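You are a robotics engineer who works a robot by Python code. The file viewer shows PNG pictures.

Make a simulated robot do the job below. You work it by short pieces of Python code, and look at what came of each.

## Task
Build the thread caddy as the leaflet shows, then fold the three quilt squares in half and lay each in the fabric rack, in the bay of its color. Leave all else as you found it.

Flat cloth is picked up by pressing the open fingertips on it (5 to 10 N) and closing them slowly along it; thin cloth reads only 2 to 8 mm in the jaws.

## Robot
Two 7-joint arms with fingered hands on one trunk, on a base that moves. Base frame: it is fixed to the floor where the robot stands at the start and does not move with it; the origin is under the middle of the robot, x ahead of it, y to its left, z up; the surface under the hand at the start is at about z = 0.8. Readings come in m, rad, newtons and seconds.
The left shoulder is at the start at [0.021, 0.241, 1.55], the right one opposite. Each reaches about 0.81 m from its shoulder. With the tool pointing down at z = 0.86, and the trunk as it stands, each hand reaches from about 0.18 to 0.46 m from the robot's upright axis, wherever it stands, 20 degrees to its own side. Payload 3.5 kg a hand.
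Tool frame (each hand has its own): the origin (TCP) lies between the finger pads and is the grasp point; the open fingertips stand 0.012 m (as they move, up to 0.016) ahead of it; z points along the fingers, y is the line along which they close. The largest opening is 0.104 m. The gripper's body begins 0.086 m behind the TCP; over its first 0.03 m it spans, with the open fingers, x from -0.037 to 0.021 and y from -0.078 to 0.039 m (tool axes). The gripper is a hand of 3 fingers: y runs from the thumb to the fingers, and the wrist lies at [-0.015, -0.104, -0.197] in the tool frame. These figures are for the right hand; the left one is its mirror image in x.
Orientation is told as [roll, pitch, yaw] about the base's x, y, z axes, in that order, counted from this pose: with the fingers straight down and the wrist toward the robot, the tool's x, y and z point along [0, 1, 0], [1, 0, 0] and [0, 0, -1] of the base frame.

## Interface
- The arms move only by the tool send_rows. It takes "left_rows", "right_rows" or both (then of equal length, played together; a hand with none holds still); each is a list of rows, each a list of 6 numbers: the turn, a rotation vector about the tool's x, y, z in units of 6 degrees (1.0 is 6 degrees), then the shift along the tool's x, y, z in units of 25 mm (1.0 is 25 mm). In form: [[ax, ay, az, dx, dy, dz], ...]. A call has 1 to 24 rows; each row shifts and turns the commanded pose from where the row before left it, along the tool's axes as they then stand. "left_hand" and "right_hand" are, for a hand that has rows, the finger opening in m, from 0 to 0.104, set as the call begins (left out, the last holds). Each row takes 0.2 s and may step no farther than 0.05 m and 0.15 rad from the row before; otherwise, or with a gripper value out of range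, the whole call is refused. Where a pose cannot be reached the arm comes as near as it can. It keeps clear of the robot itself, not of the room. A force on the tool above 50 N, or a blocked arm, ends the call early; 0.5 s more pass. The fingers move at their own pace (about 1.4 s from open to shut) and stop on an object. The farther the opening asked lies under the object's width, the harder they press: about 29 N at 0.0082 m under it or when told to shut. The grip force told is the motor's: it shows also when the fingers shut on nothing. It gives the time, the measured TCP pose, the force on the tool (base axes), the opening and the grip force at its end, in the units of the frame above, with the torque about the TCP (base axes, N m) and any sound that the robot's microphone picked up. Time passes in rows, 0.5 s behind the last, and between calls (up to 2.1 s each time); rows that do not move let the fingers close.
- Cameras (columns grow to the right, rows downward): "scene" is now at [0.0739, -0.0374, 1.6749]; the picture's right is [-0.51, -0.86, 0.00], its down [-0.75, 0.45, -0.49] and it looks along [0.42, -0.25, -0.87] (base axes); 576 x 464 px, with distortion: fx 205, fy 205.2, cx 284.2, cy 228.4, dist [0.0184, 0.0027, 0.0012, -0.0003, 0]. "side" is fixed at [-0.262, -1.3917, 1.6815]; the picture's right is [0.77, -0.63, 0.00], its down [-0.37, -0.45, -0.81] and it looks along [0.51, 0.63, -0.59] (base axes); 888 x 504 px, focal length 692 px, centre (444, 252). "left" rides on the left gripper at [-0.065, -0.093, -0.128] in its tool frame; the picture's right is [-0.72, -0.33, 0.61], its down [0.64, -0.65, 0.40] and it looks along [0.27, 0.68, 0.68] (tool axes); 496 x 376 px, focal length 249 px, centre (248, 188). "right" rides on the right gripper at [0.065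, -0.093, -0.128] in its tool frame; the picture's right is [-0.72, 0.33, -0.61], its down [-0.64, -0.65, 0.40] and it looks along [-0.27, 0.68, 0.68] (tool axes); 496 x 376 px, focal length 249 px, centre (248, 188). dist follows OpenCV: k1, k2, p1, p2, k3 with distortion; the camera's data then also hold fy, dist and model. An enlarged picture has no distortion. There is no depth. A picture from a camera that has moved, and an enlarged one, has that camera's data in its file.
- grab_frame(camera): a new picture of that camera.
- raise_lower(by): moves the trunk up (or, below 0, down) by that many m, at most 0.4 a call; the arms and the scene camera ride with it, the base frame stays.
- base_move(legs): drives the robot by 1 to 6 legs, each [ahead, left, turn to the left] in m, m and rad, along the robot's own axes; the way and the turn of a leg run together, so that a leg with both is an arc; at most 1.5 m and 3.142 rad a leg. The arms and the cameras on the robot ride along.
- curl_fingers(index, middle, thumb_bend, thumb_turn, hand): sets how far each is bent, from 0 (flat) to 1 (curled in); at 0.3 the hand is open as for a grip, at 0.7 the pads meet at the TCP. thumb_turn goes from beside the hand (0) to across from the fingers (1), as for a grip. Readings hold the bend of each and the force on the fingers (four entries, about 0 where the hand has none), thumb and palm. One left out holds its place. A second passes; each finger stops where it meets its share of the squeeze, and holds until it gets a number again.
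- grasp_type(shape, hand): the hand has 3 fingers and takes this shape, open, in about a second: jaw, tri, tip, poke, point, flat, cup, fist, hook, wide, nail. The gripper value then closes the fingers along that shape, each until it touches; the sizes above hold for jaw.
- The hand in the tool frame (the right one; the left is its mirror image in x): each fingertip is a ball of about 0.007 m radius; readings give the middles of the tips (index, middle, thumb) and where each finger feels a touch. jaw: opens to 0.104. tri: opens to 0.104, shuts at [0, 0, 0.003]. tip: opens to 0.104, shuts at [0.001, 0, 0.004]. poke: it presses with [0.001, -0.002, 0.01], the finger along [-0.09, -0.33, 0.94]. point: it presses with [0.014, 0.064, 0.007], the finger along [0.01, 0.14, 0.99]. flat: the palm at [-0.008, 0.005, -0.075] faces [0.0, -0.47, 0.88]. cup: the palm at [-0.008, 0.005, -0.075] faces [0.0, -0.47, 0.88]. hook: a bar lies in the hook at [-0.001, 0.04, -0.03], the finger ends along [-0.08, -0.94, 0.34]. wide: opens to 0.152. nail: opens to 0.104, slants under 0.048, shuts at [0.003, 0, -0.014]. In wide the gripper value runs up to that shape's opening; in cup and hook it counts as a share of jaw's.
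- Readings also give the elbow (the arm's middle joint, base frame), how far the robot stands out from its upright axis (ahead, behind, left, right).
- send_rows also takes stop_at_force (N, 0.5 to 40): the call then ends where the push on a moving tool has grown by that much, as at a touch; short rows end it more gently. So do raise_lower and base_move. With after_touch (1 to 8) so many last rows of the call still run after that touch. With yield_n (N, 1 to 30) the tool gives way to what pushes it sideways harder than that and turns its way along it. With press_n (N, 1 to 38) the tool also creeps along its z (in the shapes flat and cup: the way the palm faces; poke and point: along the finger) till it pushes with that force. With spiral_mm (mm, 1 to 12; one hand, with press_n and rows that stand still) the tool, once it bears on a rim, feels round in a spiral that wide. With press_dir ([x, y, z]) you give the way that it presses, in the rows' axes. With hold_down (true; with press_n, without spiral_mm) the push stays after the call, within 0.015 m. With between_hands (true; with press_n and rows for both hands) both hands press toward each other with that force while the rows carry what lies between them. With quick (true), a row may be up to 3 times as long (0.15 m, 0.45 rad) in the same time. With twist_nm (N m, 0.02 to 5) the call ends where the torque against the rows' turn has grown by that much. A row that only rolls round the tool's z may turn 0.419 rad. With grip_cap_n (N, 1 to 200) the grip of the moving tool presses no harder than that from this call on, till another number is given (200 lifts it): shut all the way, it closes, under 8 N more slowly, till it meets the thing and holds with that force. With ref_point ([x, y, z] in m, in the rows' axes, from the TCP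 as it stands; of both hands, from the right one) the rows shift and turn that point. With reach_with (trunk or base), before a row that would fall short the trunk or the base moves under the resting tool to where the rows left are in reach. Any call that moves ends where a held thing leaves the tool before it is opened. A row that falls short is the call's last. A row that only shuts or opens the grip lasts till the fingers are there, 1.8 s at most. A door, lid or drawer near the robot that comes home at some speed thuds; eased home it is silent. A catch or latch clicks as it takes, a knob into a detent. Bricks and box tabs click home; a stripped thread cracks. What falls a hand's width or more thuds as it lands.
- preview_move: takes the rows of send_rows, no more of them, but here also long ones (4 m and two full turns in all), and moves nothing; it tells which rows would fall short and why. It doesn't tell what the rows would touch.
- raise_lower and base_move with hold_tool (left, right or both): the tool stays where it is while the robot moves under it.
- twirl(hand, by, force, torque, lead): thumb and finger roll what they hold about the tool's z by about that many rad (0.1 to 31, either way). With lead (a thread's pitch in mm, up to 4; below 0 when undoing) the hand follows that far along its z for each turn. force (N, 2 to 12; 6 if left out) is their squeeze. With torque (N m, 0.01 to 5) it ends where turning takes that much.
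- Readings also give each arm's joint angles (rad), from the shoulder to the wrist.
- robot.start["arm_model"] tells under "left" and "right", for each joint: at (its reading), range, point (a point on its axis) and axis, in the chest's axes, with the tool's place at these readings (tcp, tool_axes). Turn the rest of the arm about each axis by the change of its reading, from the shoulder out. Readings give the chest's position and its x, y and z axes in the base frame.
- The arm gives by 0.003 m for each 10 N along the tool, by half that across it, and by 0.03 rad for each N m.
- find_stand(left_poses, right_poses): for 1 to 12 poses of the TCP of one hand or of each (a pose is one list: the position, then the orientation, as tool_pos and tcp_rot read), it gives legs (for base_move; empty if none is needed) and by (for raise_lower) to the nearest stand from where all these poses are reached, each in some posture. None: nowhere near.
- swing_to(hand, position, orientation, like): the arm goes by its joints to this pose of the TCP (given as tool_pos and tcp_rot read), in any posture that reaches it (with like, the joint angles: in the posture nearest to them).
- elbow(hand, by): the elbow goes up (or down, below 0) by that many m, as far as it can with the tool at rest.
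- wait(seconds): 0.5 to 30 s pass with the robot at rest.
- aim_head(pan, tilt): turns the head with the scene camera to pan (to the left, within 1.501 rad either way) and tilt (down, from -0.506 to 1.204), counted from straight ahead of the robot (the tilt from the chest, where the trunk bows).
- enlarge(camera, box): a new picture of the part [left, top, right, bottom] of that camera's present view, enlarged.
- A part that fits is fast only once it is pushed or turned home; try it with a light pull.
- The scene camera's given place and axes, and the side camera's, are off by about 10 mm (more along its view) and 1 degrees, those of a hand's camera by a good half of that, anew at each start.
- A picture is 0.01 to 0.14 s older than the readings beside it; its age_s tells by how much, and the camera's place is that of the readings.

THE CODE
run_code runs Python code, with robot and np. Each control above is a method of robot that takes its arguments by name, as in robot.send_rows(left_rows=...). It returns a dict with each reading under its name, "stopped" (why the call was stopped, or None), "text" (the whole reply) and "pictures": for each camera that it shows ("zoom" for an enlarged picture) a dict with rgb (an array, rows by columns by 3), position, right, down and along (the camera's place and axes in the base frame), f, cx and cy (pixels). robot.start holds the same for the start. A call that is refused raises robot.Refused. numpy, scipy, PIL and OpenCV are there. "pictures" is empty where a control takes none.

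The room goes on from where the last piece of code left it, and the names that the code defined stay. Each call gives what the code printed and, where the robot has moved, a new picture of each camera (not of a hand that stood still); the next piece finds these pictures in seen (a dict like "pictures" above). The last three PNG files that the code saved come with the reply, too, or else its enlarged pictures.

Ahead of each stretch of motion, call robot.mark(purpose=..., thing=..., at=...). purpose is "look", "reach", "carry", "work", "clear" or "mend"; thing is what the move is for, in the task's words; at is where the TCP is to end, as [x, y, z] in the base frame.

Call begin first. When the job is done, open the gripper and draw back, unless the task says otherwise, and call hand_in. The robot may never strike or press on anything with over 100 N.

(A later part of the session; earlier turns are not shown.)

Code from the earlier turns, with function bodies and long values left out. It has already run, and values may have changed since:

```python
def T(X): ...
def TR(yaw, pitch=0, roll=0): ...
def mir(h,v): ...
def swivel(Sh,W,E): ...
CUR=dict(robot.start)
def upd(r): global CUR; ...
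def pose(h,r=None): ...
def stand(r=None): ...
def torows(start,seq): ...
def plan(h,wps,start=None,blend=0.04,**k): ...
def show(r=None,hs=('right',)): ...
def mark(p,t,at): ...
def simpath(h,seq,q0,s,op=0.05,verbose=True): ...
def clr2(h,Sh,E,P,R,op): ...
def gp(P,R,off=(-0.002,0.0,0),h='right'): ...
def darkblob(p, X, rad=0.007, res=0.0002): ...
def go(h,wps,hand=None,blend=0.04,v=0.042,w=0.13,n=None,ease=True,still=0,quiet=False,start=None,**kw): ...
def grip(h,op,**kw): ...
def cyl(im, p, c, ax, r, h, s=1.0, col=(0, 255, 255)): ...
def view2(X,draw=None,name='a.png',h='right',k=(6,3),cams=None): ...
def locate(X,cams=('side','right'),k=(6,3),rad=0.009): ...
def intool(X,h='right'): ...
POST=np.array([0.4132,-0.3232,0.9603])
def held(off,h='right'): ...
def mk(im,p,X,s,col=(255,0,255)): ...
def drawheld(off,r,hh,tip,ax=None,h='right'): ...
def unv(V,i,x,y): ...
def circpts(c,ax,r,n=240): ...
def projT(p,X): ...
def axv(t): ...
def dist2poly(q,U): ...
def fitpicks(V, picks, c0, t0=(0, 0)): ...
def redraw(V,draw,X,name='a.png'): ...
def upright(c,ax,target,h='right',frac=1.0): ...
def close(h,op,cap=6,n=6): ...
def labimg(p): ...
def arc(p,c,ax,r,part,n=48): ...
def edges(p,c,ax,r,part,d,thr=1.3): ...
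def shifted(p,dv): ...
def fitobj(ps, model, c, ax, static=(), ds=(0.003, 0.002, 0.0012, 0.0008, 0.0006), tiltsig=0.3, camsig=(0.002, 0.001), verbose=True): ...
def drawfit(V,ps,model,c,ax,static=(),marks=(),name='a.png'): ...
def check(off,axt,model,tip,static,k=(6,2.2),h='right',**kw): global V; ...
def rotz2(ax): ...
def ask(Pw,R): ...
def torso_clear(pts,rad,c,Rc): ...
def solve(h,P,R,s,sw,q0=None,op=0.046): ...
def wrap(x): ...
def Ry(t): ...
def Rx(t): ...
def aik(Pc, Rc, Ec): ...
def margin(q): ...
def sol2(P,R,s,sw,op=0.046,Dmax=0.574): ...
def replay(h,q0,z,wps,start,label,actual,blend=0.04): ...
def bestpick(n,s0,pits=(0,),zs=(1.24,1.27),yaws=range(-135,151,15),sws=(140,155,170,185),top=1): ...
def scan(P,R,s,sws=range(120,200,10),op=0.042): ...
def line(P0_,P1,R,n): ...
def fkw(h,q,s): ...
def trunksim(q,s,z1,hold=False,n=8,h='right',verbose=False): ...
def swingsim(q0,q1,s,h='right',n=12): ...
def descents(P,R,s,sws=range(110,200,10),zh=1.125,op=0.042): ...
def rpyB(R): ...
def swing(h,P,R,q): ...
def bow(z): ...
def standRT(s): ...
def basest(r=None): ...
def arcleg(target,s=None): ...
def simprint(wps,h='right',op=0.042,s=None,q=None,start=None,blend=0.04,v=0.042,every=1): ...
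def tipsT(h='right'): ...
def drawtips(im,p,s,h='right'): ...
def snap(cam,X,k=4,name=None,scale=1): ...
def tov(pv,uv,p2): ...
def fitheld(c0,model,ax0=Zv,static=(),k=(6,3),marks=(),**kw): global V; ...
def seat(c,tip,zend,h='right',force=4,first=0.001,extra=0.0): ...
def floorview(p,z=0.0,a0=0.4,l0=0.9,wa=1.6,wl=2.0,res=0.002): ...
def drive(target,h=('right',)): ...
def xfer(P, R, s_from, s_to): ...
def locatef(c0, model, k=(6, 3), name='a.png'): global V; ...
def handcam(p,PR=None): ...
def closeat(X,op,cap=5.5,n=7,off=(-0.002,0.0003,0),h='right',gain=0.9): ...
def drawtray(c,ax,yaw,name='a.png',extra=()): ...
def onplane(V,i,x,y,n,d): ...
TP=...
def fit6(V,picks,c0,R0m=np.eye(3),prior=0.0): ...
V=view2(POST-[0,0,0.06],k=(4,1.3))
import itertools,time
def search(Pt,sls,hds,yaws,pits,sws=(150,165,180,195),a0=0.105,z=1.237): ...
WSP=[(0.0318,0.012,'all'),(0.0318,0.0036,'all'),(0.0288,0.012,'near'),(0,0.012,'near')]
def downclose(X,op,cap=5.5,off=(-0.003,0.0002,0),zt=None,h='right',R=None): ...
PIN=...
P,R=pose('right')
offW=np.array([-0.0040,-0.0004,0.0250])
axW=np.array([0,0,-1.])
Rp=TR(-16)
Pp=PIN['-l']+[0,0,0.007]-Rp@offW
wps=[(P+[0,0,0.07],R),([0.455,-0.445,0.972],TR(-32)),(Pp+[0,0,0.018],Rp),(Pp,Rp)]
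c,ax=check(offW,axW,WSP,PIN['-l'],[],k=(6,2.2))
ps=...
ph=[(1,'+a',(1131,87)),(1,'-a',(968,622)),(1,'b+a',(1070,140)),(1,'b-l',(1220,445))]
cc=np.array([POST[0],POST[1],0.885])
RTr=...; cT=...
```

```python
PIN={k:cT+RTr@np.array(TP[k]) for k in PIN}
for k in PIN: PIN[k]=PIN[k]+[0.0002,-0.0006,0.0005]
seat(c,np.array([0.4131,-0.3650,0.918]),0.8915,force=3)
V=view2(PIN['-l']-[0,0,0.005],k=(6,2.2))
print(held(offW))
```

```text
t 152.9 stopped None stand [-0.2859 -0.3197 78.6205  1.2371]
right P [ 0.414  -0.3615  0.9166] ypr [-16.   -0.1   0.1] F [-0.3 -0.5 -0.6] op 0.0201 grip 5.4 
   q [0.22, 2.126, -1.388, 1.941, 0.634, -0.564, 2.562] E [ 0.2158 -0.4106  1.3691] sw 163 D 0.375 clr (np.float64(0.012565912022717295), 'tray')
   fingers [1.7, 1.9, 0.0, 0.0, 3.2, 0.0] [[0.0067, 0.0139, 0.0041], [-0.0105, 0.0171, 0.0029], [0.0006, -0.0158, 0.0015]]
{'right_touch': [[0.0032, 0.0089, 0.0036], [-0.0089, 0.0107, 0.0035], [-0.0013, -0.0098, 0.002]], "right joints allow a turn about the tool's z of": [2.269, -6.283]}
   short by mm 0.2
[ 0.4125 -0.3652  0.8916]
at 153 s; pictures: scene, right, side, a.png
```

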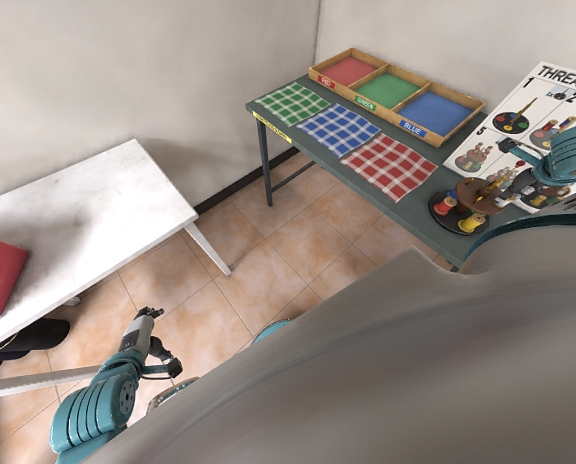

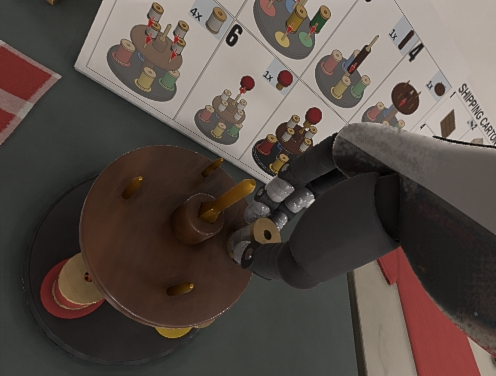

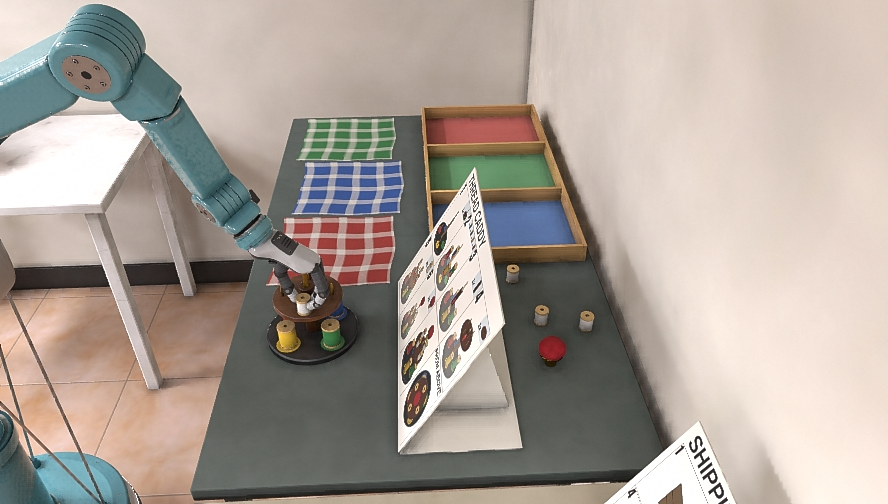

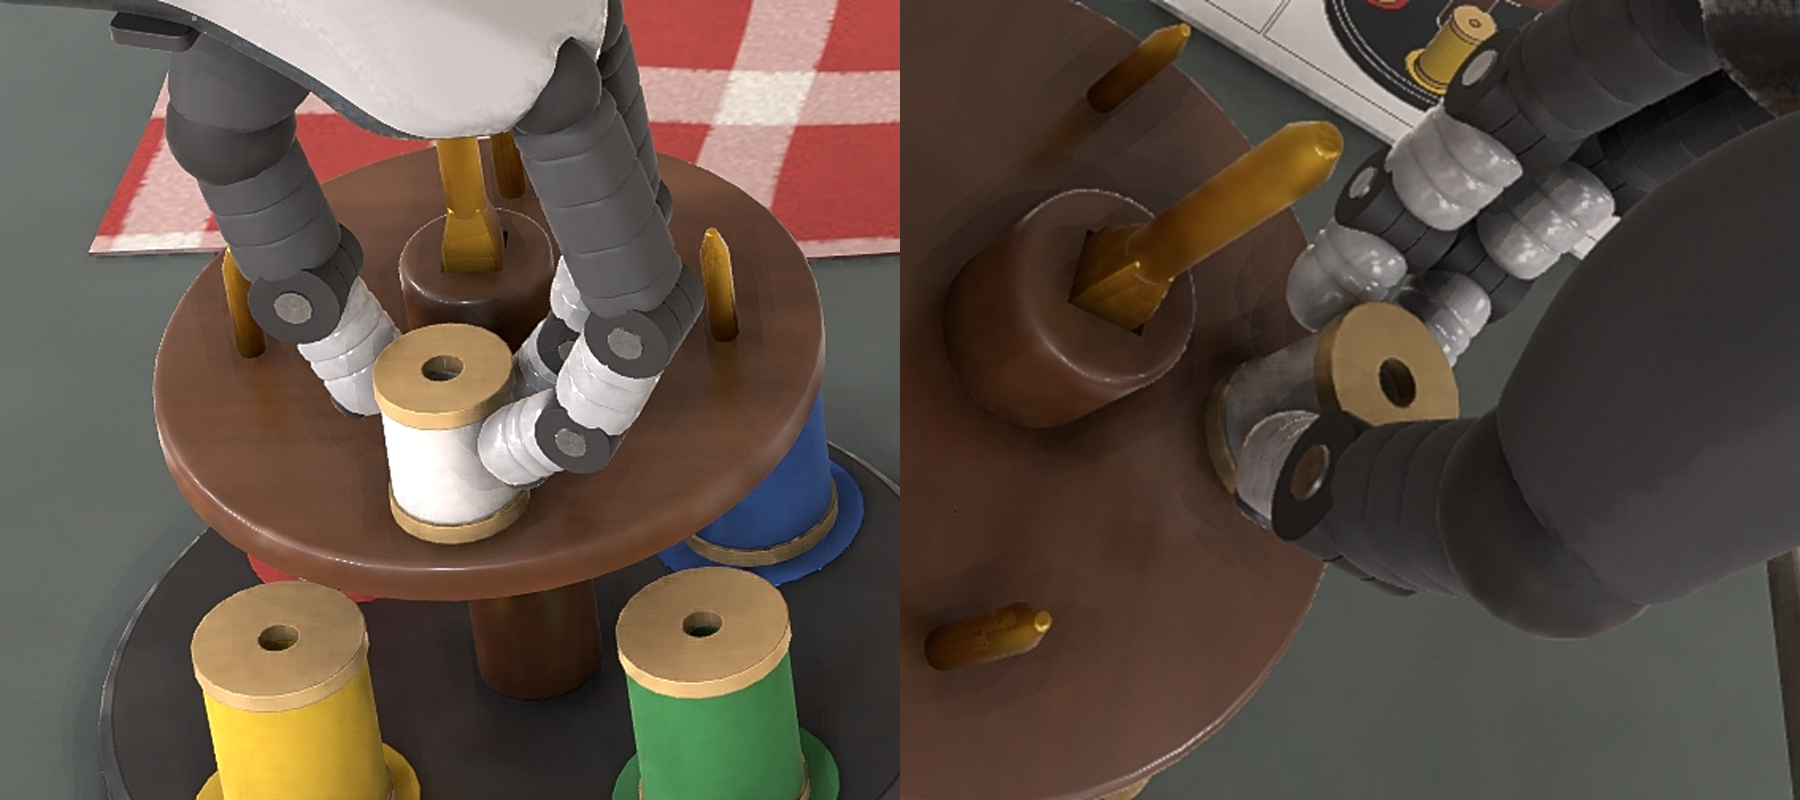

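```python
def planback(X,Rg,sN,via=None,rise=0.07,op=0.037,zh=1.125,every=3):
    sF=basest();Pg=gp(X,Rg,(-0.003,0,0));Ph=np.array([Pg[0]-0.01,Pg[1],zh]);Pf,Rf=xfer(Ph,Rg,sN,sF)
    P,R=pose('right');wps=[(P+[0,0,rise],R)]+(via or [])+[(Pf,Rf)]
    seq,rows,q1=simprint(wps,op=op,blend=0.035,every=every);print(len(rows),'rows; descent:')
    simprint([(Pg+[0,0,0.18],Rg),(Pg,Rg)],op=op,s=sN,q=q1,start=(Ph,Rg),every=every)
    return wps,Pg
Xw=np.array([0.9196,-0.3385,0.824]);Rg=TR(-57,6);sN=(0.105,-0.295,79,1.237)
wps,Pg=planback(Xw,Rg,sN,every=2)
```

```text
[ 0.414 -0.362  0.937] [-16.  -0.   0.] [ 0.2   2.19 -1.36  1.97  0.69 -0.53  2.53] e0.000 sw164 0.023 post torso 0.30
[ 0.428 -0.367  1.006] [-22.   1.   0.] [-0.04  2.42 -1.3   1.94  1.08 -0.29  2.37] e0.000 sw177 0.044 post torso 0.29
[ 0.462 -0.381  1.054] [-36.   3.   1.] [-0.83  2.57 -1.45  1.72  1.18  0.48  2.95] e0.014 sw-130 0.093 post torso 0.28
[ 0.497 -0.395  1.101] [-50.   5.   0.] [-1.15  2.48 -1.73  1.41  1.31  1.05  3.  ] e0.089 sw-100 0.152 post torso 0.29
[ 0.514 -0.402  1.125] [-57.   6.   0.] [-1.15  2.38 -1.84  1.22  1.3   1.21  3.  ] e0.146 sw-95 0.181 leaf torso 0.30
9 rows; descent:
[ 0.914 -0.337  1.105] [-57.   6.  -0.] [-1.15  2.39 -1.77  1.24  1.28  1.15  3.  ] e0.148 sw-98 0.048 wall torso 0.30
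[ 0.92  -0.337  1.028] [-57.   6.  -0.] [-1.15  2.38 -1.52  1.26  1.23  0.92  3.  ] e0.161 sw-110 0.041 wall torso 0.30
[ 0.922 -0.337  0.946] [-57.   6.  -0.] [-1.15  2.34 -1.27  1.24  1.2   0.7   3.  ] e0.182 sw-122 0.040 wall torso 0.30
[ 0.922 -0.337  0.865] [-57.   6.  -0.] [-1.15  2.31 -1.05  1.2   1.19  0.52  3.  ] e0.224 sw-133 0.040 wall torso 0.30
[ 0.922 -0.337  0.824] [-57.   6.  -0.] [-1.15  2.3  -0.95  1.17  1.21  0.44  3.  ] e0.254 sw-139 0.037 leaf torso 0.31
at 153 s; pictures: none, as the robot has not moved
```

```python
for via in([([0.43,-0.365,1.02],TR(-48,-2))],[([0.44,-0.365,1.035],TR(-45,-5))]):
    wps,Pg=planback(Xw,Rg,sN,via=via,rise=0.065,every=2)
```

```text
[ 0.414 -0.362  0.936] [-16.  -0.   0.] [ 0.2   2.19 -1.37  1.97  0.69 -0.53  2.53] e0.000 sw164 0.023 post torso 0.30
[ 0.417 -0.362  0.99 ] [-23.  -1.   0.] [ 0.04  2.37 -1.27  1.99  0.99 -0.44  2.45] e0.000 sw171 0.030 post torso 0.29
[ 0.424 -0.364  1.006] [-37.  -1.  -0.] [-0.15  2.43 -1.17  1.93  1.43 -0.45  2.34] e0.000 sw179 0.039 post torso 0.29
[ 0.443 -0.371  1.036] [-49.  -1.   0.] [-0.12  2.43 -1.15  1.78  1.87 -0.62  2.05] e0.000 sw176 0.068 post torso 0.29
[ 0.49  -0.392  1.095] [-55.   4.   0.] [ 0.09  2.36 -1.18  1.43  2.11 -0.9   1.65] e0.000 sw164 0.143 post torso 0.29
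[ 0.514 -0.402  1.125] [-57.   6.   0.] [ 0.13  2.29 -1.16  1.2   2.19 -1.06  1.49] e0.000 sw160 0.181 leaf torso 0.30
11 rows; descent:
[ 0.914 -0.337  1.105] [-57.   6.  -0.] [ 0.12  2.26 -1.17  1.21  2.18 -1.02  1.52] e0.000 sw161 0.048 wall torso 0.30
[ 0.92  -0.337  1.028] [-57.   6.  -0.] [ 0.05  2.12 -1.17  1.2   2.12 -0.89  1.63] e0.000 sw163 0.041 wall torso 0.31
[ 0.922 -0.337  0.946] [-57.   6.  -0.] [-0.06  1.95 -1.11  1.14  2.04 -0.79  1.74] e0.000 sw164 0.040 wall torso 0.32
[ 0.922 -0.337  0.865] [-57.   6.  -0.] [-0.18  1.71 -0.92  0.99  1.84 -0.79  1.83] e0.000 sw157 0.040 wall torso 0.33
[ 0.922 -0.337  0.824] [-57.   6.  -0.] [-0.15  1.54 -0.79  0.86  1.66 -0.85  1.84] e0.000 sw146 0.021 leaf torso 0.33
[ 0.414 -0.362  0.937] [-16.  -0.   0.] [ 0.2   2.19 -1.36  1.97  0.69 -0.53  2.53] e0.000 sw164 0.023 post torso 0.30
[ 0.42  -0.362  0.995] [-23.  -1.  -0.] [ 0.03  2.38 -1.26  1.99  1.   -0.45  2.45] e0.000 sw171 0.032 post torso 0.29
[ 0.433 -0.364  1.021] [-37.  -4.  -0.] [-0.16  2.46 -1.16  1.92  1.46 -0.47  2.32] e0.000 sw179 0.051 post torso 0.29
[ 0.465 -0.378  1.066] [-49.  -1.   0.] [-0.05  2.43 -1.17  1.68  1.95 -0.69  1.89] e0.000 sw173 0.102 post torso 0.29
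[ 0.506 -0.399  1.116] [-56.   5.   0.] [ 0.12  2.32 -1.17  1.28  2.17 -0.99  1.54] e0.000 sw162 0.170 post torso 0.29
[ 0.514 -0.402  1.125] [-57.   6.   0.] [ 0.13  2.29 -1.17  1.2   2.2  -1.05  1.49] e0.000 sw161 0.181 leaf torso 0.30
10 rows; descent:
[ 0.914 -0.337  1.105] [-57.   6.  -0.] [ 0.12  2.26 -1.17  1.21  2.18 -1.01  1.52] e0.000 sw161 0.048 wall torso 0.30
[ 0.92  -0.337  1.028] [-57.   6.  -0.] [ 0.04  2.12 -1.17  1.2   2.13 -0.88  1.63] e0.000 sw164 0.041 wall torso 0.31
[ 0.922 -0.337  0.946] [-57.   6.  -0.] [-0.07  1.95 -1.11  1.14  2.04 -0.79  1.74] e0.000 sw164 0.040 wall torso 0.32
[ 0.922 -0.337  0.865] [-57.   6.  -0.] [-0.19  1.71 -0.91  0.99  1.85 -0.79  1.83] e0.000 sw158 0.040 wall torso 0.33
[ 0.922 -0.337  0.824] [-57.   6.  -0.] [-0.16  1.54 -0.77  0.86  1.65 -0.85  1.84] e0.000 sw146 0.021 leaf torso 0.33
at 153 s; pictures: none, as the robot has not moved
```

```python
def scanback(X,viaf,sls,hds,yaws,pits=(6,),rise=0.065,zh=1.125,a0=0.105,op=0.037,top=8):
    sF=basest();P,R=pose('right');res=[]
    for sl,hd,yaw,pit in itertools.product(sls,hds,yaws,pits):
        sN=(a0,sl,hd,1.237);Rg=TR(yaw,pit);Pg=gp(X,Rg,(-0.003,0,0));Ph=np.array([Pg[0]-0.01,Pg[1],zh]);Pf,Rf=xfer(Ph,Rg,sN,sF)
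        seq,_=plan('right',[(P+[0,0,rise],R)]+viaf(Pf,Rf)+[(Pf,Rf)],blend=0.035);o=simpath('right',seq,CUR['right_joint angles'],sF,op,verbose=False)
        seq2,_=plan('right',[(Pg+[0,0,0.18],Rg),(Pg,Rg)],start=(Ph,Rg));o2=simpath('right',seq2,o[-1][0],sN,op,verbose=False);q=o2[-1][0];pts=fkw('right',q,sN)[2]
        if max(a[1] for a in o+o2)>0.001: continue
        cl=clr2('right',pts[1],pts[3],Pg,Rg,op);res.append((round(float(cl[0]),3),cl[1],sl,hd,yaw,pit,round(swivel(pts[1],pts[5],pts[3])),round(float(np.linalg.norm(pts[5]-pts[1])),3),round(float(min(margin(a[0]) for a in o+o2)),2),q.round(2).tolist()))
    res.sort(key=lambda r:-r[0])
    for r_ in res[:top]: print(r_)
via=[([0.44,-0.365,1.035],TR(-45,-5))]
scanback(Xw,lambda Pf,Rf:via,(-0.34,-0.30,-0.26,-0.22),(72,79,86),(-50,-60),top=12)
```

```text
(0.026, 'leaf', -0.3, 86, -50, 6, 175, 0.548, 0.09, [0.28, 1.62, -1.67, 0.89, 2.13, -0.54, 1.62])
(0.026, 'leaf', -0.26, 79, -50, 6, 163, 0.546, 0.09, [0.05, 1.61, -1.24, 0.92, 1.86, -0.62, 1.7])
(0.025, 'leaf', -0.34, 86, -50, 6, 165, 0.548, 0.1, [0.09, 1.61, -1.32, 0.9, 1.94, -0.65, 1.75])
(0.025, 'leaf', -0.3, 86, -60, 6, 173, 0.557, 0.09, [0.21, 1.57, -1.55, 0.79, 2.17, -0.69, 1.71])
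(0.025, 'leaf', -0.22, 79, -50, 6, 172, 0.549, 0.09, [0.27, 1.61, -1.6, 0.88, 2.07, -0.52, 1.55])
(0.024, 'leaf', -0.26, 86, -50, 6, -175, 0.551, 0.09, [0.55, 1.61, -2.1, 0.86, 2.41, -0.46, 1.42])
(0.024, 'leaf', -0.22, 79, -60, 6, 168, 0.558, 0.09, [0.18, 1.57, -1.46, 0.78, 2.08, -0.67, 1.65])
(0.023, 'leaf', -0.34, 86, -60, 6, 160, 0.558, 0.1, [0.03, 1.55, -1.17, 0.78, 1.94, -0.81, 1.82])
(0.023, 'leaf', -0.3, 79, -50, 6, 151, 0.545, 0.09, [-0.13, 1.58, -0.88, 0.92, 1.67, -0.74, 1.8])
(0.023, 'leaf', -0.26, 79, -60, 6, 157, 0.555, 0.1, [-0.01, 1.56, -1.08, 0.82, 1.84, -0.78, 1.78])
(0.023, 'leaf', -0.26, 86, -60, 6, -175, 0.56, 0.09, [0.43, 1.56, -1.98, 0.76, 2.46, -0.6, 1.53])
(0.019, 'leaf', -0.3, 79, -60, 6, 140, 0.555, 0.09, [-0.2, 1.5, -0.63, 0.82, 1.58, -0.93, 1.86])
at 153 s; pictures: none, as the robot has not moved
```

```python
Rg=TR(-51,6);sN=(0.105,-0.28,83,1.237)
wps,Pg=planback(Xw,Rg,sN,via=via,rise=0.065,every=4)
def release_and(wps,op=0.037,thing='white spool',nxt='white spool',Pn=None,blend=0.035):
    mark('clear',thing,wps[0][0])
    r=upd(robot.send_rows(right_rows=[[0.]*6],right_hand=op));print('released',r['right_opening'],r['right_finger forces'])
    mark('reach',nxt,Pn);return go('right',wps,blend=blend)
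release_and(wps,Pn=Pg)
```

```text
[ 0.414 -0.362  0.936] [-16.  -0.   0.] [ 0.2   2.19 -1.37  1.97  0.69 -0.53  2.53] e0.000 sw164 0.023 post torso 0.30
[ 0.432 -0.364  1.019] [-36.  -4.  -0.] [-0.16  2.45 -1.17  1.92  1.44 -0.47  2.33] e0.000 sw179 0.050 post torso 0.29
[ 0.49  -0.446  1.102] [-53.   3.   0.] [ 0.22  2.38 -1.34  1.44  2.09 -0.83  1.53] e0.000 sw164 0.171 post torso 0.29
[ 0.507 -0.473  1.125] [-55.   6.   0.] [ 0.32  2.32 -1.38  1.23  2.18 -0.97  1.35] e0.000 sw159 0.186 leaf torso 0.29
11 rows; descent:
[ 0.914 -0.337  1.105] [-51.   6.   0.] [ 0.31  2.29 -1.4   1.24  2.16 -0.93  1.38] e0.000 sw160 0.045 wall torso 0.29
[ 0.922 -0.337  0.946] [-51.   6.   0.] [ 0.23  1.96 -1.48  1.18  2.07 -0.66  1.6 ] e0.000 sw167 0.037 wall torso 0.32
[ 0.922 -0.337  0.824] [-51.   6.   0.] [ 0.19  1.61 -1.5   0.9   2.02 -0.58  1.67] e0.000 sw170 0.026 leaf torso 0.33
released 0.0373 [0.0, 0.0, 0.0, 0.0, 0.1, 0.0]
t 157.0 stopped None stand [-0.2869 -0.3196 78.6247  1.2381]
right P [ 0.5056 -0.4748  1.123 ] ypr [-55.2   6.1   0.2] F [0.  0.6 0.1] op 0.0372 grip 0.1 
   q [0.417, 2.311, -1.363, 1.232, 2.063, -1.014, 1.393] E [ 0.1807 -0.4424  1.4136] sw 154 D 0.506 clr (np.float64(0.18645670322103075), 'leaf')
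   fingers [0.0, 0.0, 0.1, 0.0, 0.0, 0.0] [[0.0065, 0.0254, 0.0041], [-0.0113, 0.0256, 0.0034], [-0.0003, -0.0264, 0.0027]]
{"right joints allow a turn about the tool's z of": [0.698, -1.92]}
   miss mm [-1.6 -1.5 -2. ]
at 157 s; pictures: scene, right, side
```

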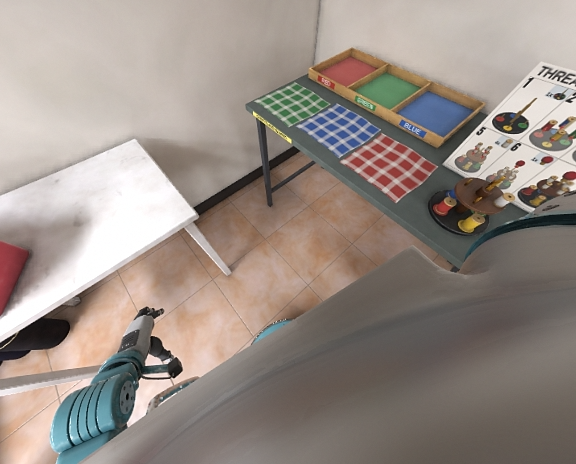

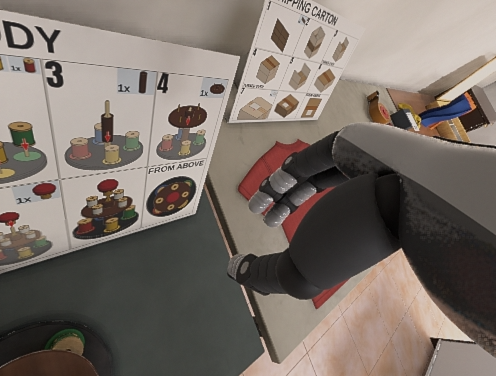

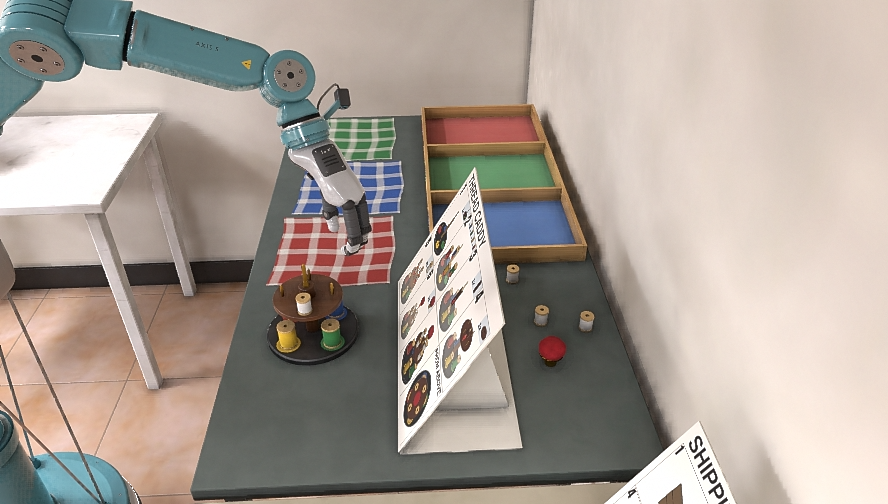

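```python
drive((0.107,-0.28,83))
wps=[(Pg+[0,0,0.18],Rg),(Pg+[0,0,0.024],Rg)]
seq,rows,q2=simprint(wps+[(Pg,Rg)],op=0.037,every=2)
out=locatef([0.9196,-0.3385,0.8007],WSP,k=(6,5))
```

```text
t 159.8 stopped None stand [ 0.1071 -0.2425 83.0044  1.2374]
right P [ 0.9085 -0.3391  1.1227] ypr [-50.8   5.9   0.1] F [-0.9  0.2  1.5] op 0.0372 grip 0.0 
   q [0.415, 2.311, -1.363, 1.234, 2.059, -1.012, 1.395] E [ 0.5854 -0.3325  1.4122] sw 153 D 0.505 clr (np.float64(0.05034467168010438), 'wall')
   fingers [0.0, 0.1, 0.1, 0.0, 0.0, 0.1] [[0.0065, 0.0254, 0.0041], [-0.0113, 0.0256, 0.0034], [-0.0003, -0.0264, 0.0027]]
   base [ 0.1027 -0.2783 83.0044  1.2374]
[ 0.911 -0.339  1.103] [-51.   6.   0.] [ 0.42  2.28 -1.39  1.25  2.04 -0.97  1.43] e0.000 sw154 0.048 wall torso 0.29
[ 0.919 -0.337  1.026] [-51.   6.   0.] [ 0.4   2.13 -1.46  1.22  2.   -0.84  1.53] e0.000 sw157 0.040 wall torso 0.31
[ 0.922 -0.337  0.945] [-51.   6.  -0.] [ 0.38  1.95 -1.54  1.16  1.96 -0.72  1.62] e0.000 sw161 0.037 wall torso 0.32
[ 0.922 -0.337  0.864] [-51.   6.  -0.] [ 0.37  1.74 -1.62  1.    1.97 -0.62  1.67] e0.000 sw166 0.037 wall torso 0.33
[ 0.922 -0.337  0.824] [-51.   6.  -0.] [ 0.36  1.6  -1.66  0.87  2.03 -0.59  1.64] e0.000 sw169 0.025 leaf torso 0.33
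side [ 0.9197 -0.3385  0.8325] in tool [0.0085 0.0364 0.288 ]
right [ 0.919  -0.3383  0.8325] in tool [0.008  0.0359 0.2881]
at 160 s; pictures: scene, right, left, side, a.png
```

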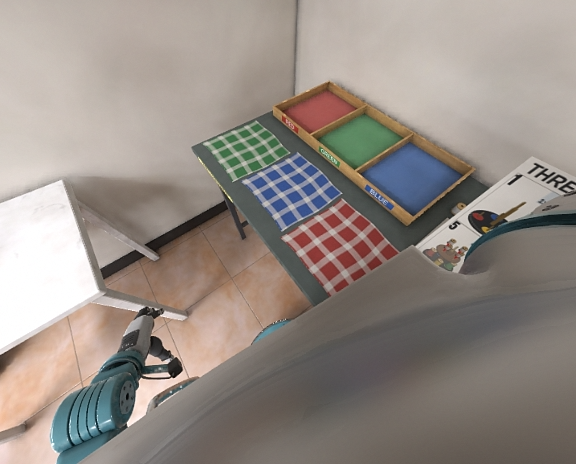

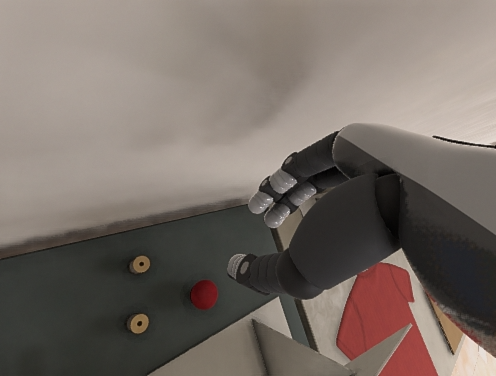

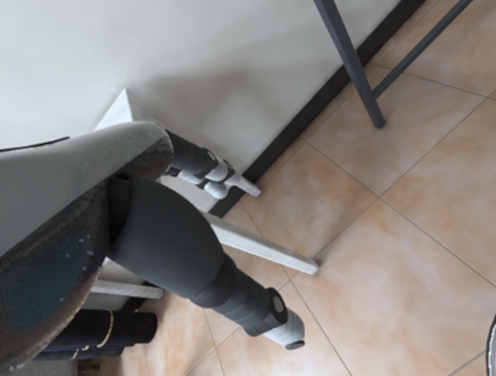

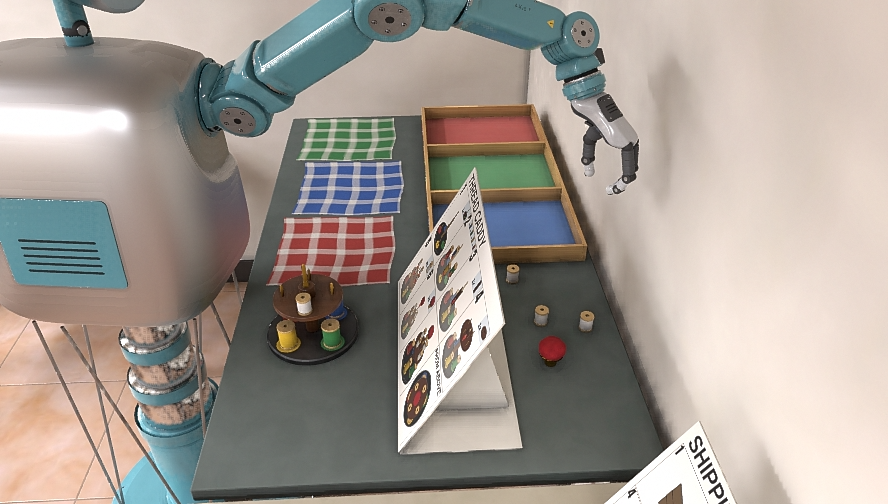

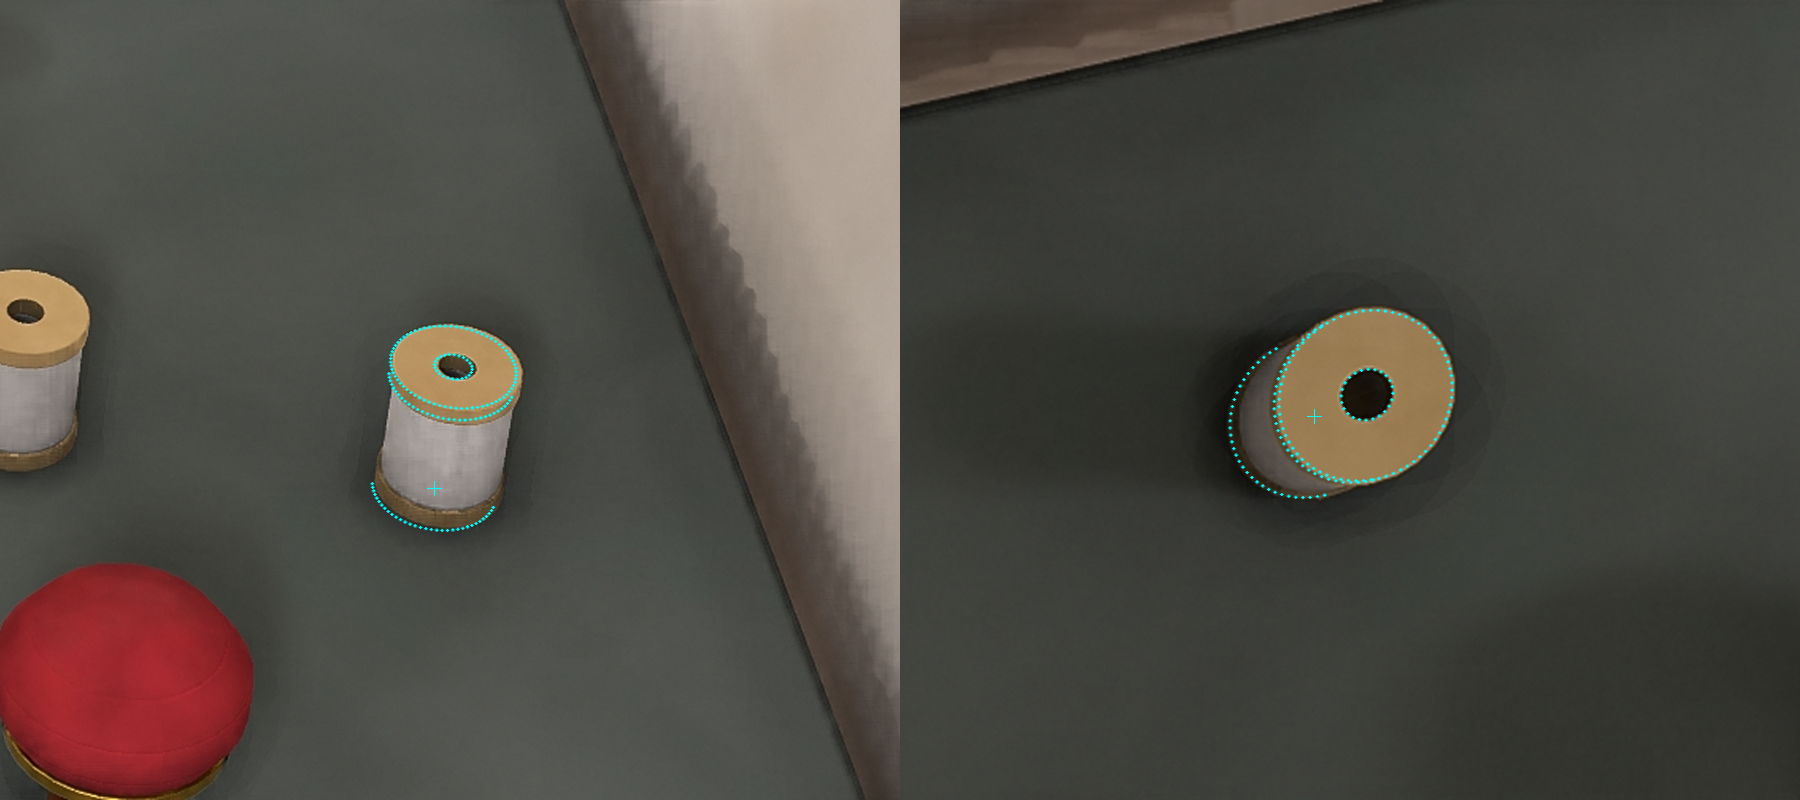

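```python
Xw=np.array([0.9193,-0.3384,0.8245]);Pg=gp(Xw,Rg,(-0.003,0.0002,0))
go('right',[(Pg+[0,0,0.18],Rg),(Pg,Rg)],v=0.038)
print(intool(Xw))
out=locatef([0.9193,-0.3384,0.8007],WSP,k=(6,3))
```

```text
t 162.3 stopped None stand [ 0.107  -0.2427 83.0044  1.2374]
right P [ 0.9216 -0.3343  0.825 ] ypr [-50.8   6.    0.2] F [ 0.4 -0.3 -0.8] op 0.0372 grip 0.0 
   q [0.379, 1.611, -1.667, 0.89, 2.005, -0.586, 1.663] E [ 0.6506 -0.2896  1.2194] sw 168 D 0.549 clr (np.float64(0.026132431455341214), 'leaf')
   fingers [0.0, 0.1, 0.0, 0.0, 0.0, 0.0] [[0.0065, 0.0254, 0.0041], [-0.0113, 0.0256, 0.0034], [-0.0003, -0.0264, 0.0027]]
{"right joints allow a turn about the tool's z of": [0.349, -0.524]}
   miss mm [0.1 2.  0.5]
[-0.0044  0.0017  0.0003]
side [ 0.9198 -0.3384  0.8325] in tool [-0.004   0.0012 -0.0077]
right [ 0.9206 -0.3369  0.8325] in tool [-0.0024  0.0006 -0.0076]
at 162 s; pictures: scene, right, side, a.png
```

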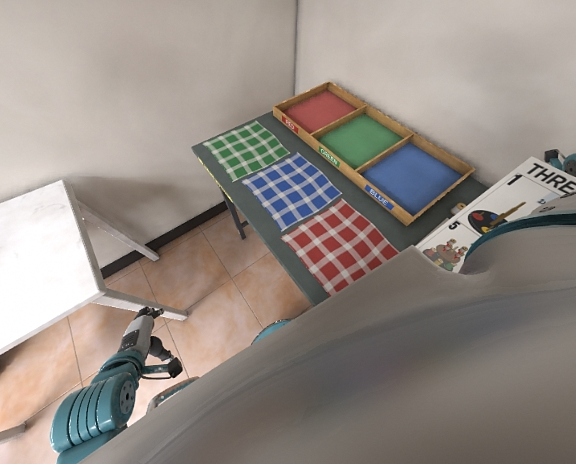

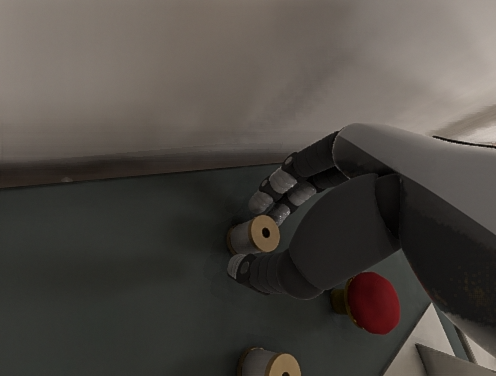

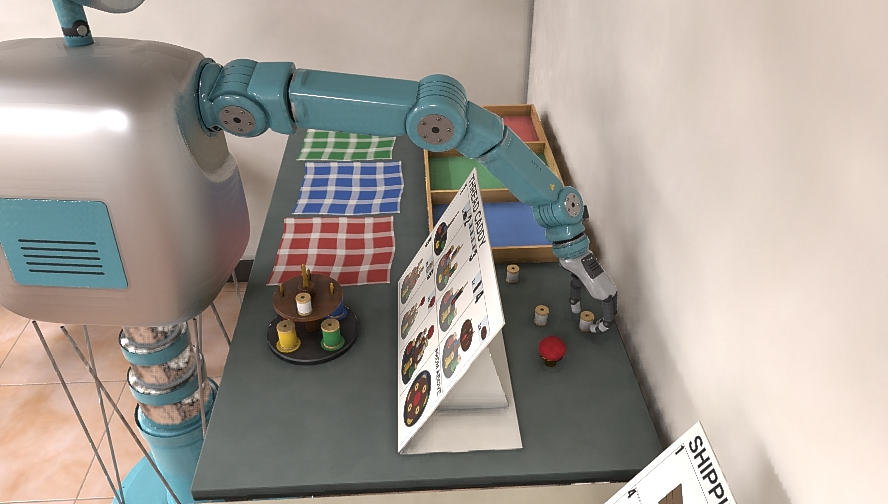

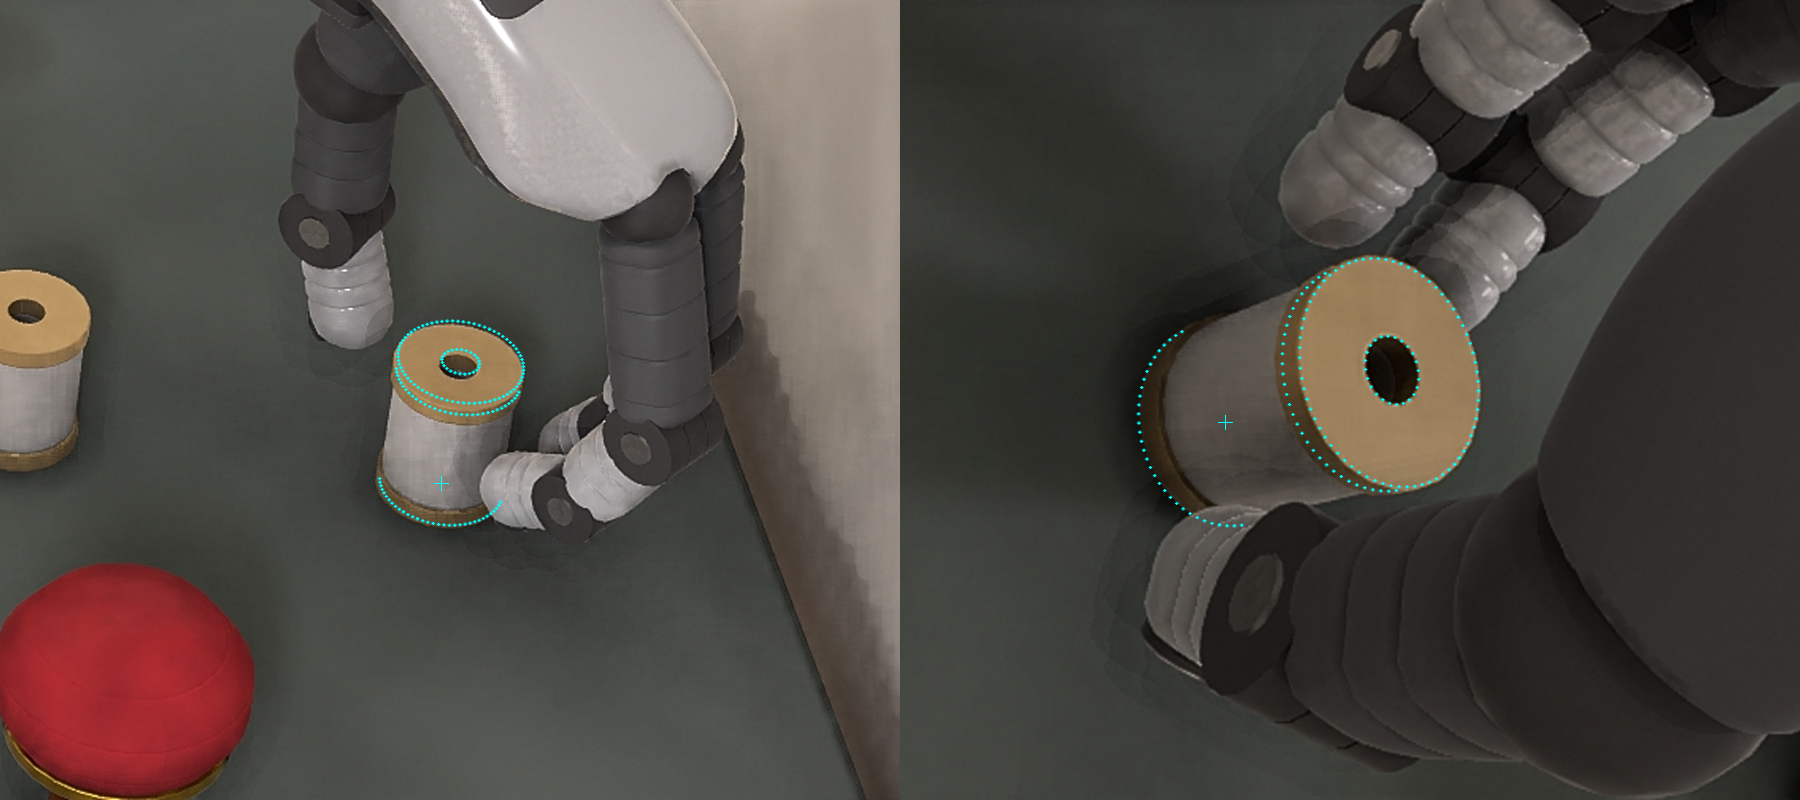

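```python
close('right',0.0145,cap=5.5,n=7)
c,ax,offW,axW=fitheld([0.920,-0.3378,0.8007],WSP)
```

```text
t 165.5 stopped None stand [ 0.107  -0.2426 83.0044  1.2374]
right P [ 0.9214 -0.3347  0.8252] ypr [-50.8   5.9   0.2] F [-0.2  0.8  0.5] op 0.0187 grip 4.0 
   q [0.377, 1.613, -1.667, 0.894, 2.004, -0.585, 1.667] E [ 0.6506 -0.2896  1.2194] sw 168 D 0.548 clr (np.float64(0.026007777468104974), 'leaf')
   fingers [1.5, 2.1, 0.1, 0.1, 3.3, 0.0] [[0.006, 0.0142, 0.0031], [-0.011, 0.0159, 0.004], [-0.0004, -0.0171, 0.003]]
{'left_mean force': [0.01, -0.07, 0.04], 'right_mean force': [0.09, -0.14, 0.13], 'right_touch': [[0.0028, 0.0089, 0.004], [-0.009, 0.0094, 0.0045], [-0.0019, -0.0115, 0.0026]], "right joints allow a turn about the tool's z of": [0.349, -0.524]}
inliers [(59, 79), (0, 0), (71, 75), (0, 0)] dv [-0.      0.     -0.      0.     -0.     -0.     -0.0012 -0.002   0.0002 -0.0002  0.0006 -0.    ]
foot [ 0.9176 -0.3342  0.8006] tilt [-1.4 -5.1] in tool [-0.0027 -0.0002  0.0247]
at 166 s; pictures: scene, right, side, a.png
```

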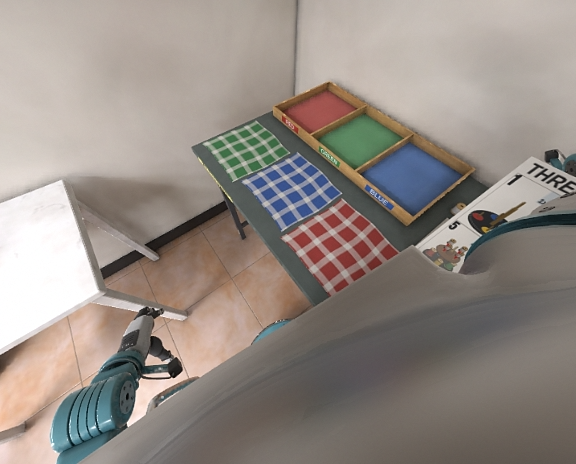

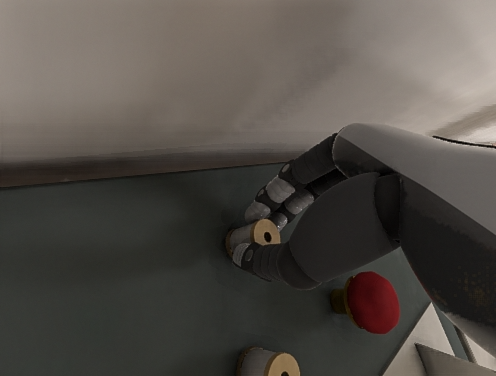

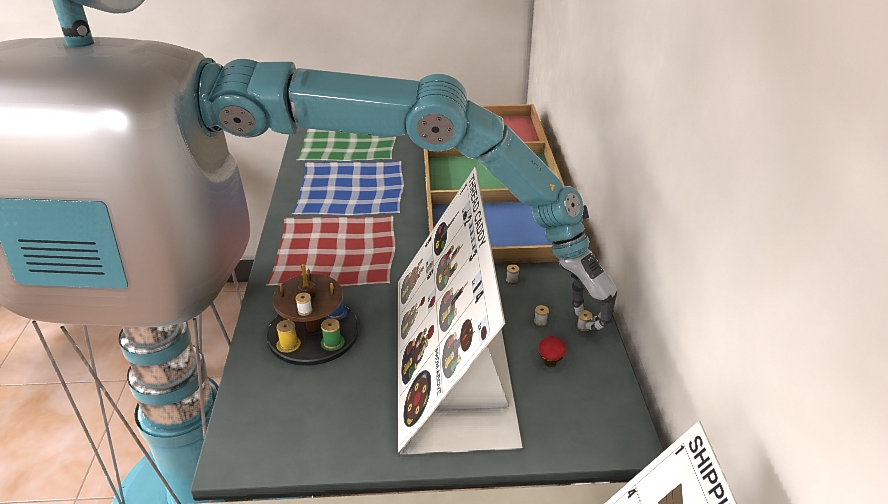

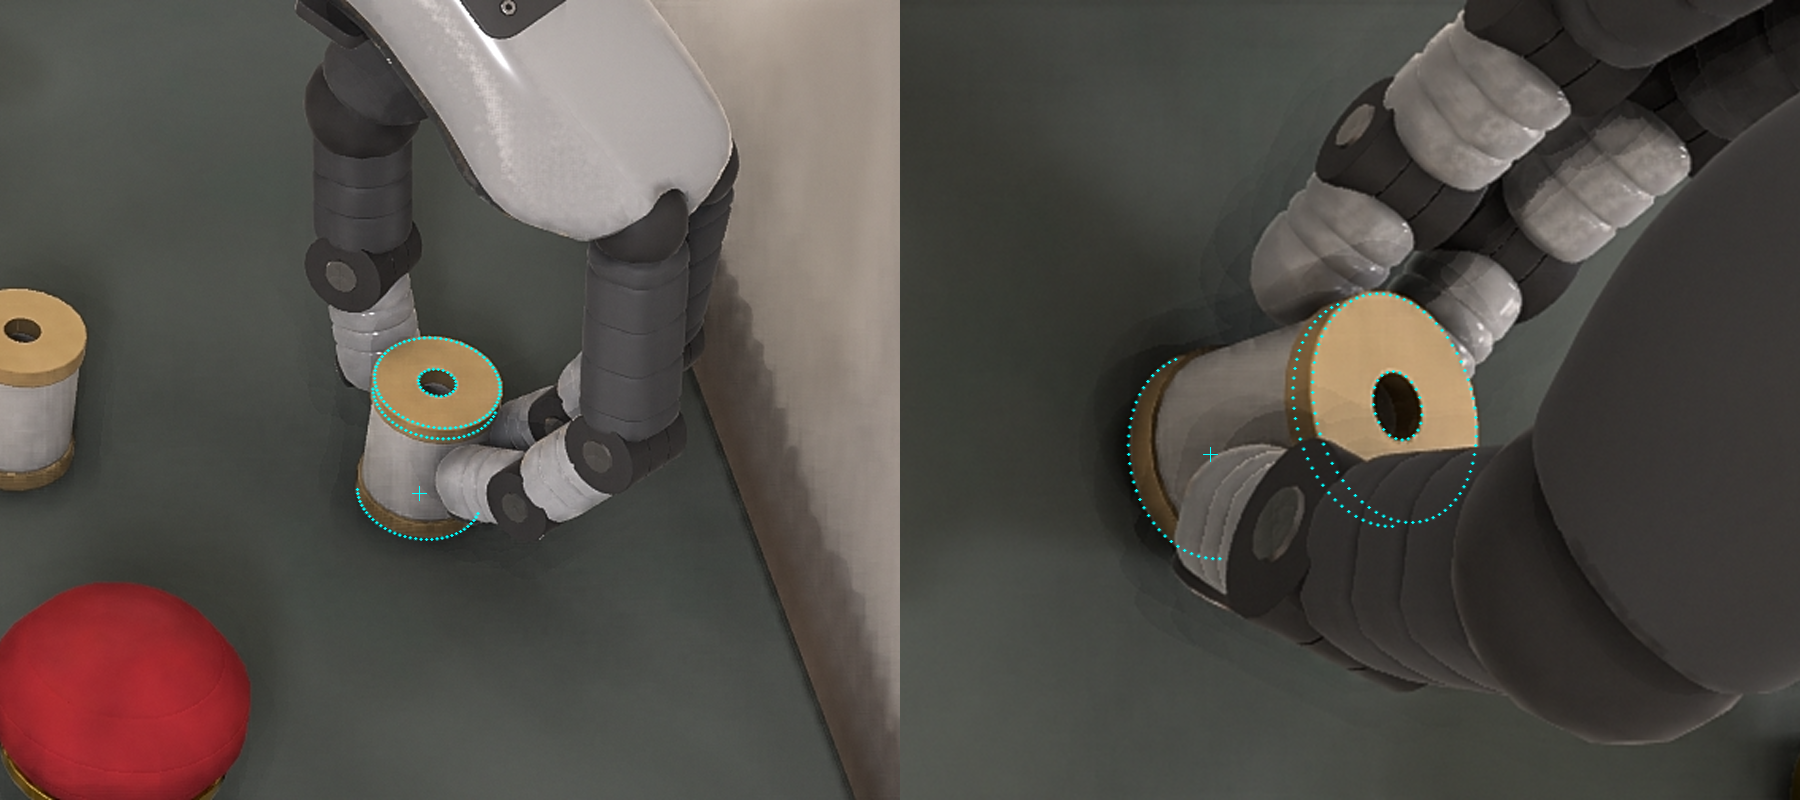

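```python
P,R=pose('right')
mark('carry','white spool',PIN['+l'])
go('right',[(P+[0,0,0.06],R),([0.905,-0.335,1.13],R)],v=0.04,quiet=True)
print(pose('right')[0],CUR['right_finger forces'])
assert CUR['right_finger forces'][4]>1.5 and pose('right')[0][2]>1.12
drive((-0.30,-0.33,80))
c,ax,offW,axW=fitheld(held(offW),WSP,ax0=pose('right')[1]@axW)
```

```text
[ 0.9063 -0.3357  1.1288] [1.5, 3.5, 0.1, 0.0, 4.7, 0.0]
t 170.8 stopped None stand [-0.2957 -0.2961 79.8064  1.2371]
right P [ 0.498  -0.4324  1.1303] ypr [-54.    5.9   0.2] F [-0.5 -0.9 -0.5] op 0.0173 grip 5.5 
   q [0.429, 2.327, -1.346, 1.248, 2.04, -1.037, 1.405] E [ 0.1731 -0.412   1.4159] sw 153 D 0.505 clr (np.float64(0.19587957735036654), 'post')
   fingers [1.1, 2.9, 0.1, 0.0, 4.2, 0.0] [[0.0059, 0.0137, 0.0041], [-0.0114, 0.0156, 0.0042], [-0.0006, -0.0169, 0.0032]]
{'right_touch': [[0.0034, 0.0091, 0.004], [-0.0097, 0.0099, 0.0034], [-0.0022, -0.0105, 0.0025]]}
   base [-0.3022 -0.3317 79.8064  1.2371]
inliers [(84, 93), (0, 0), (77, 83), (0, 0)] dv [-0.     -0.     -0.     -0.     -0.     -0.     -0.0012 -0.0023 -0.     -0.0003 -0.      0.0002]
foot [ 0.4937 -0.4325  1.1052] tilt [ 0.3 -4. ] in tool [-0.0035  0.0002  0.0252]
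at 171 s; pictures: scene, right, left, side, a.png
```

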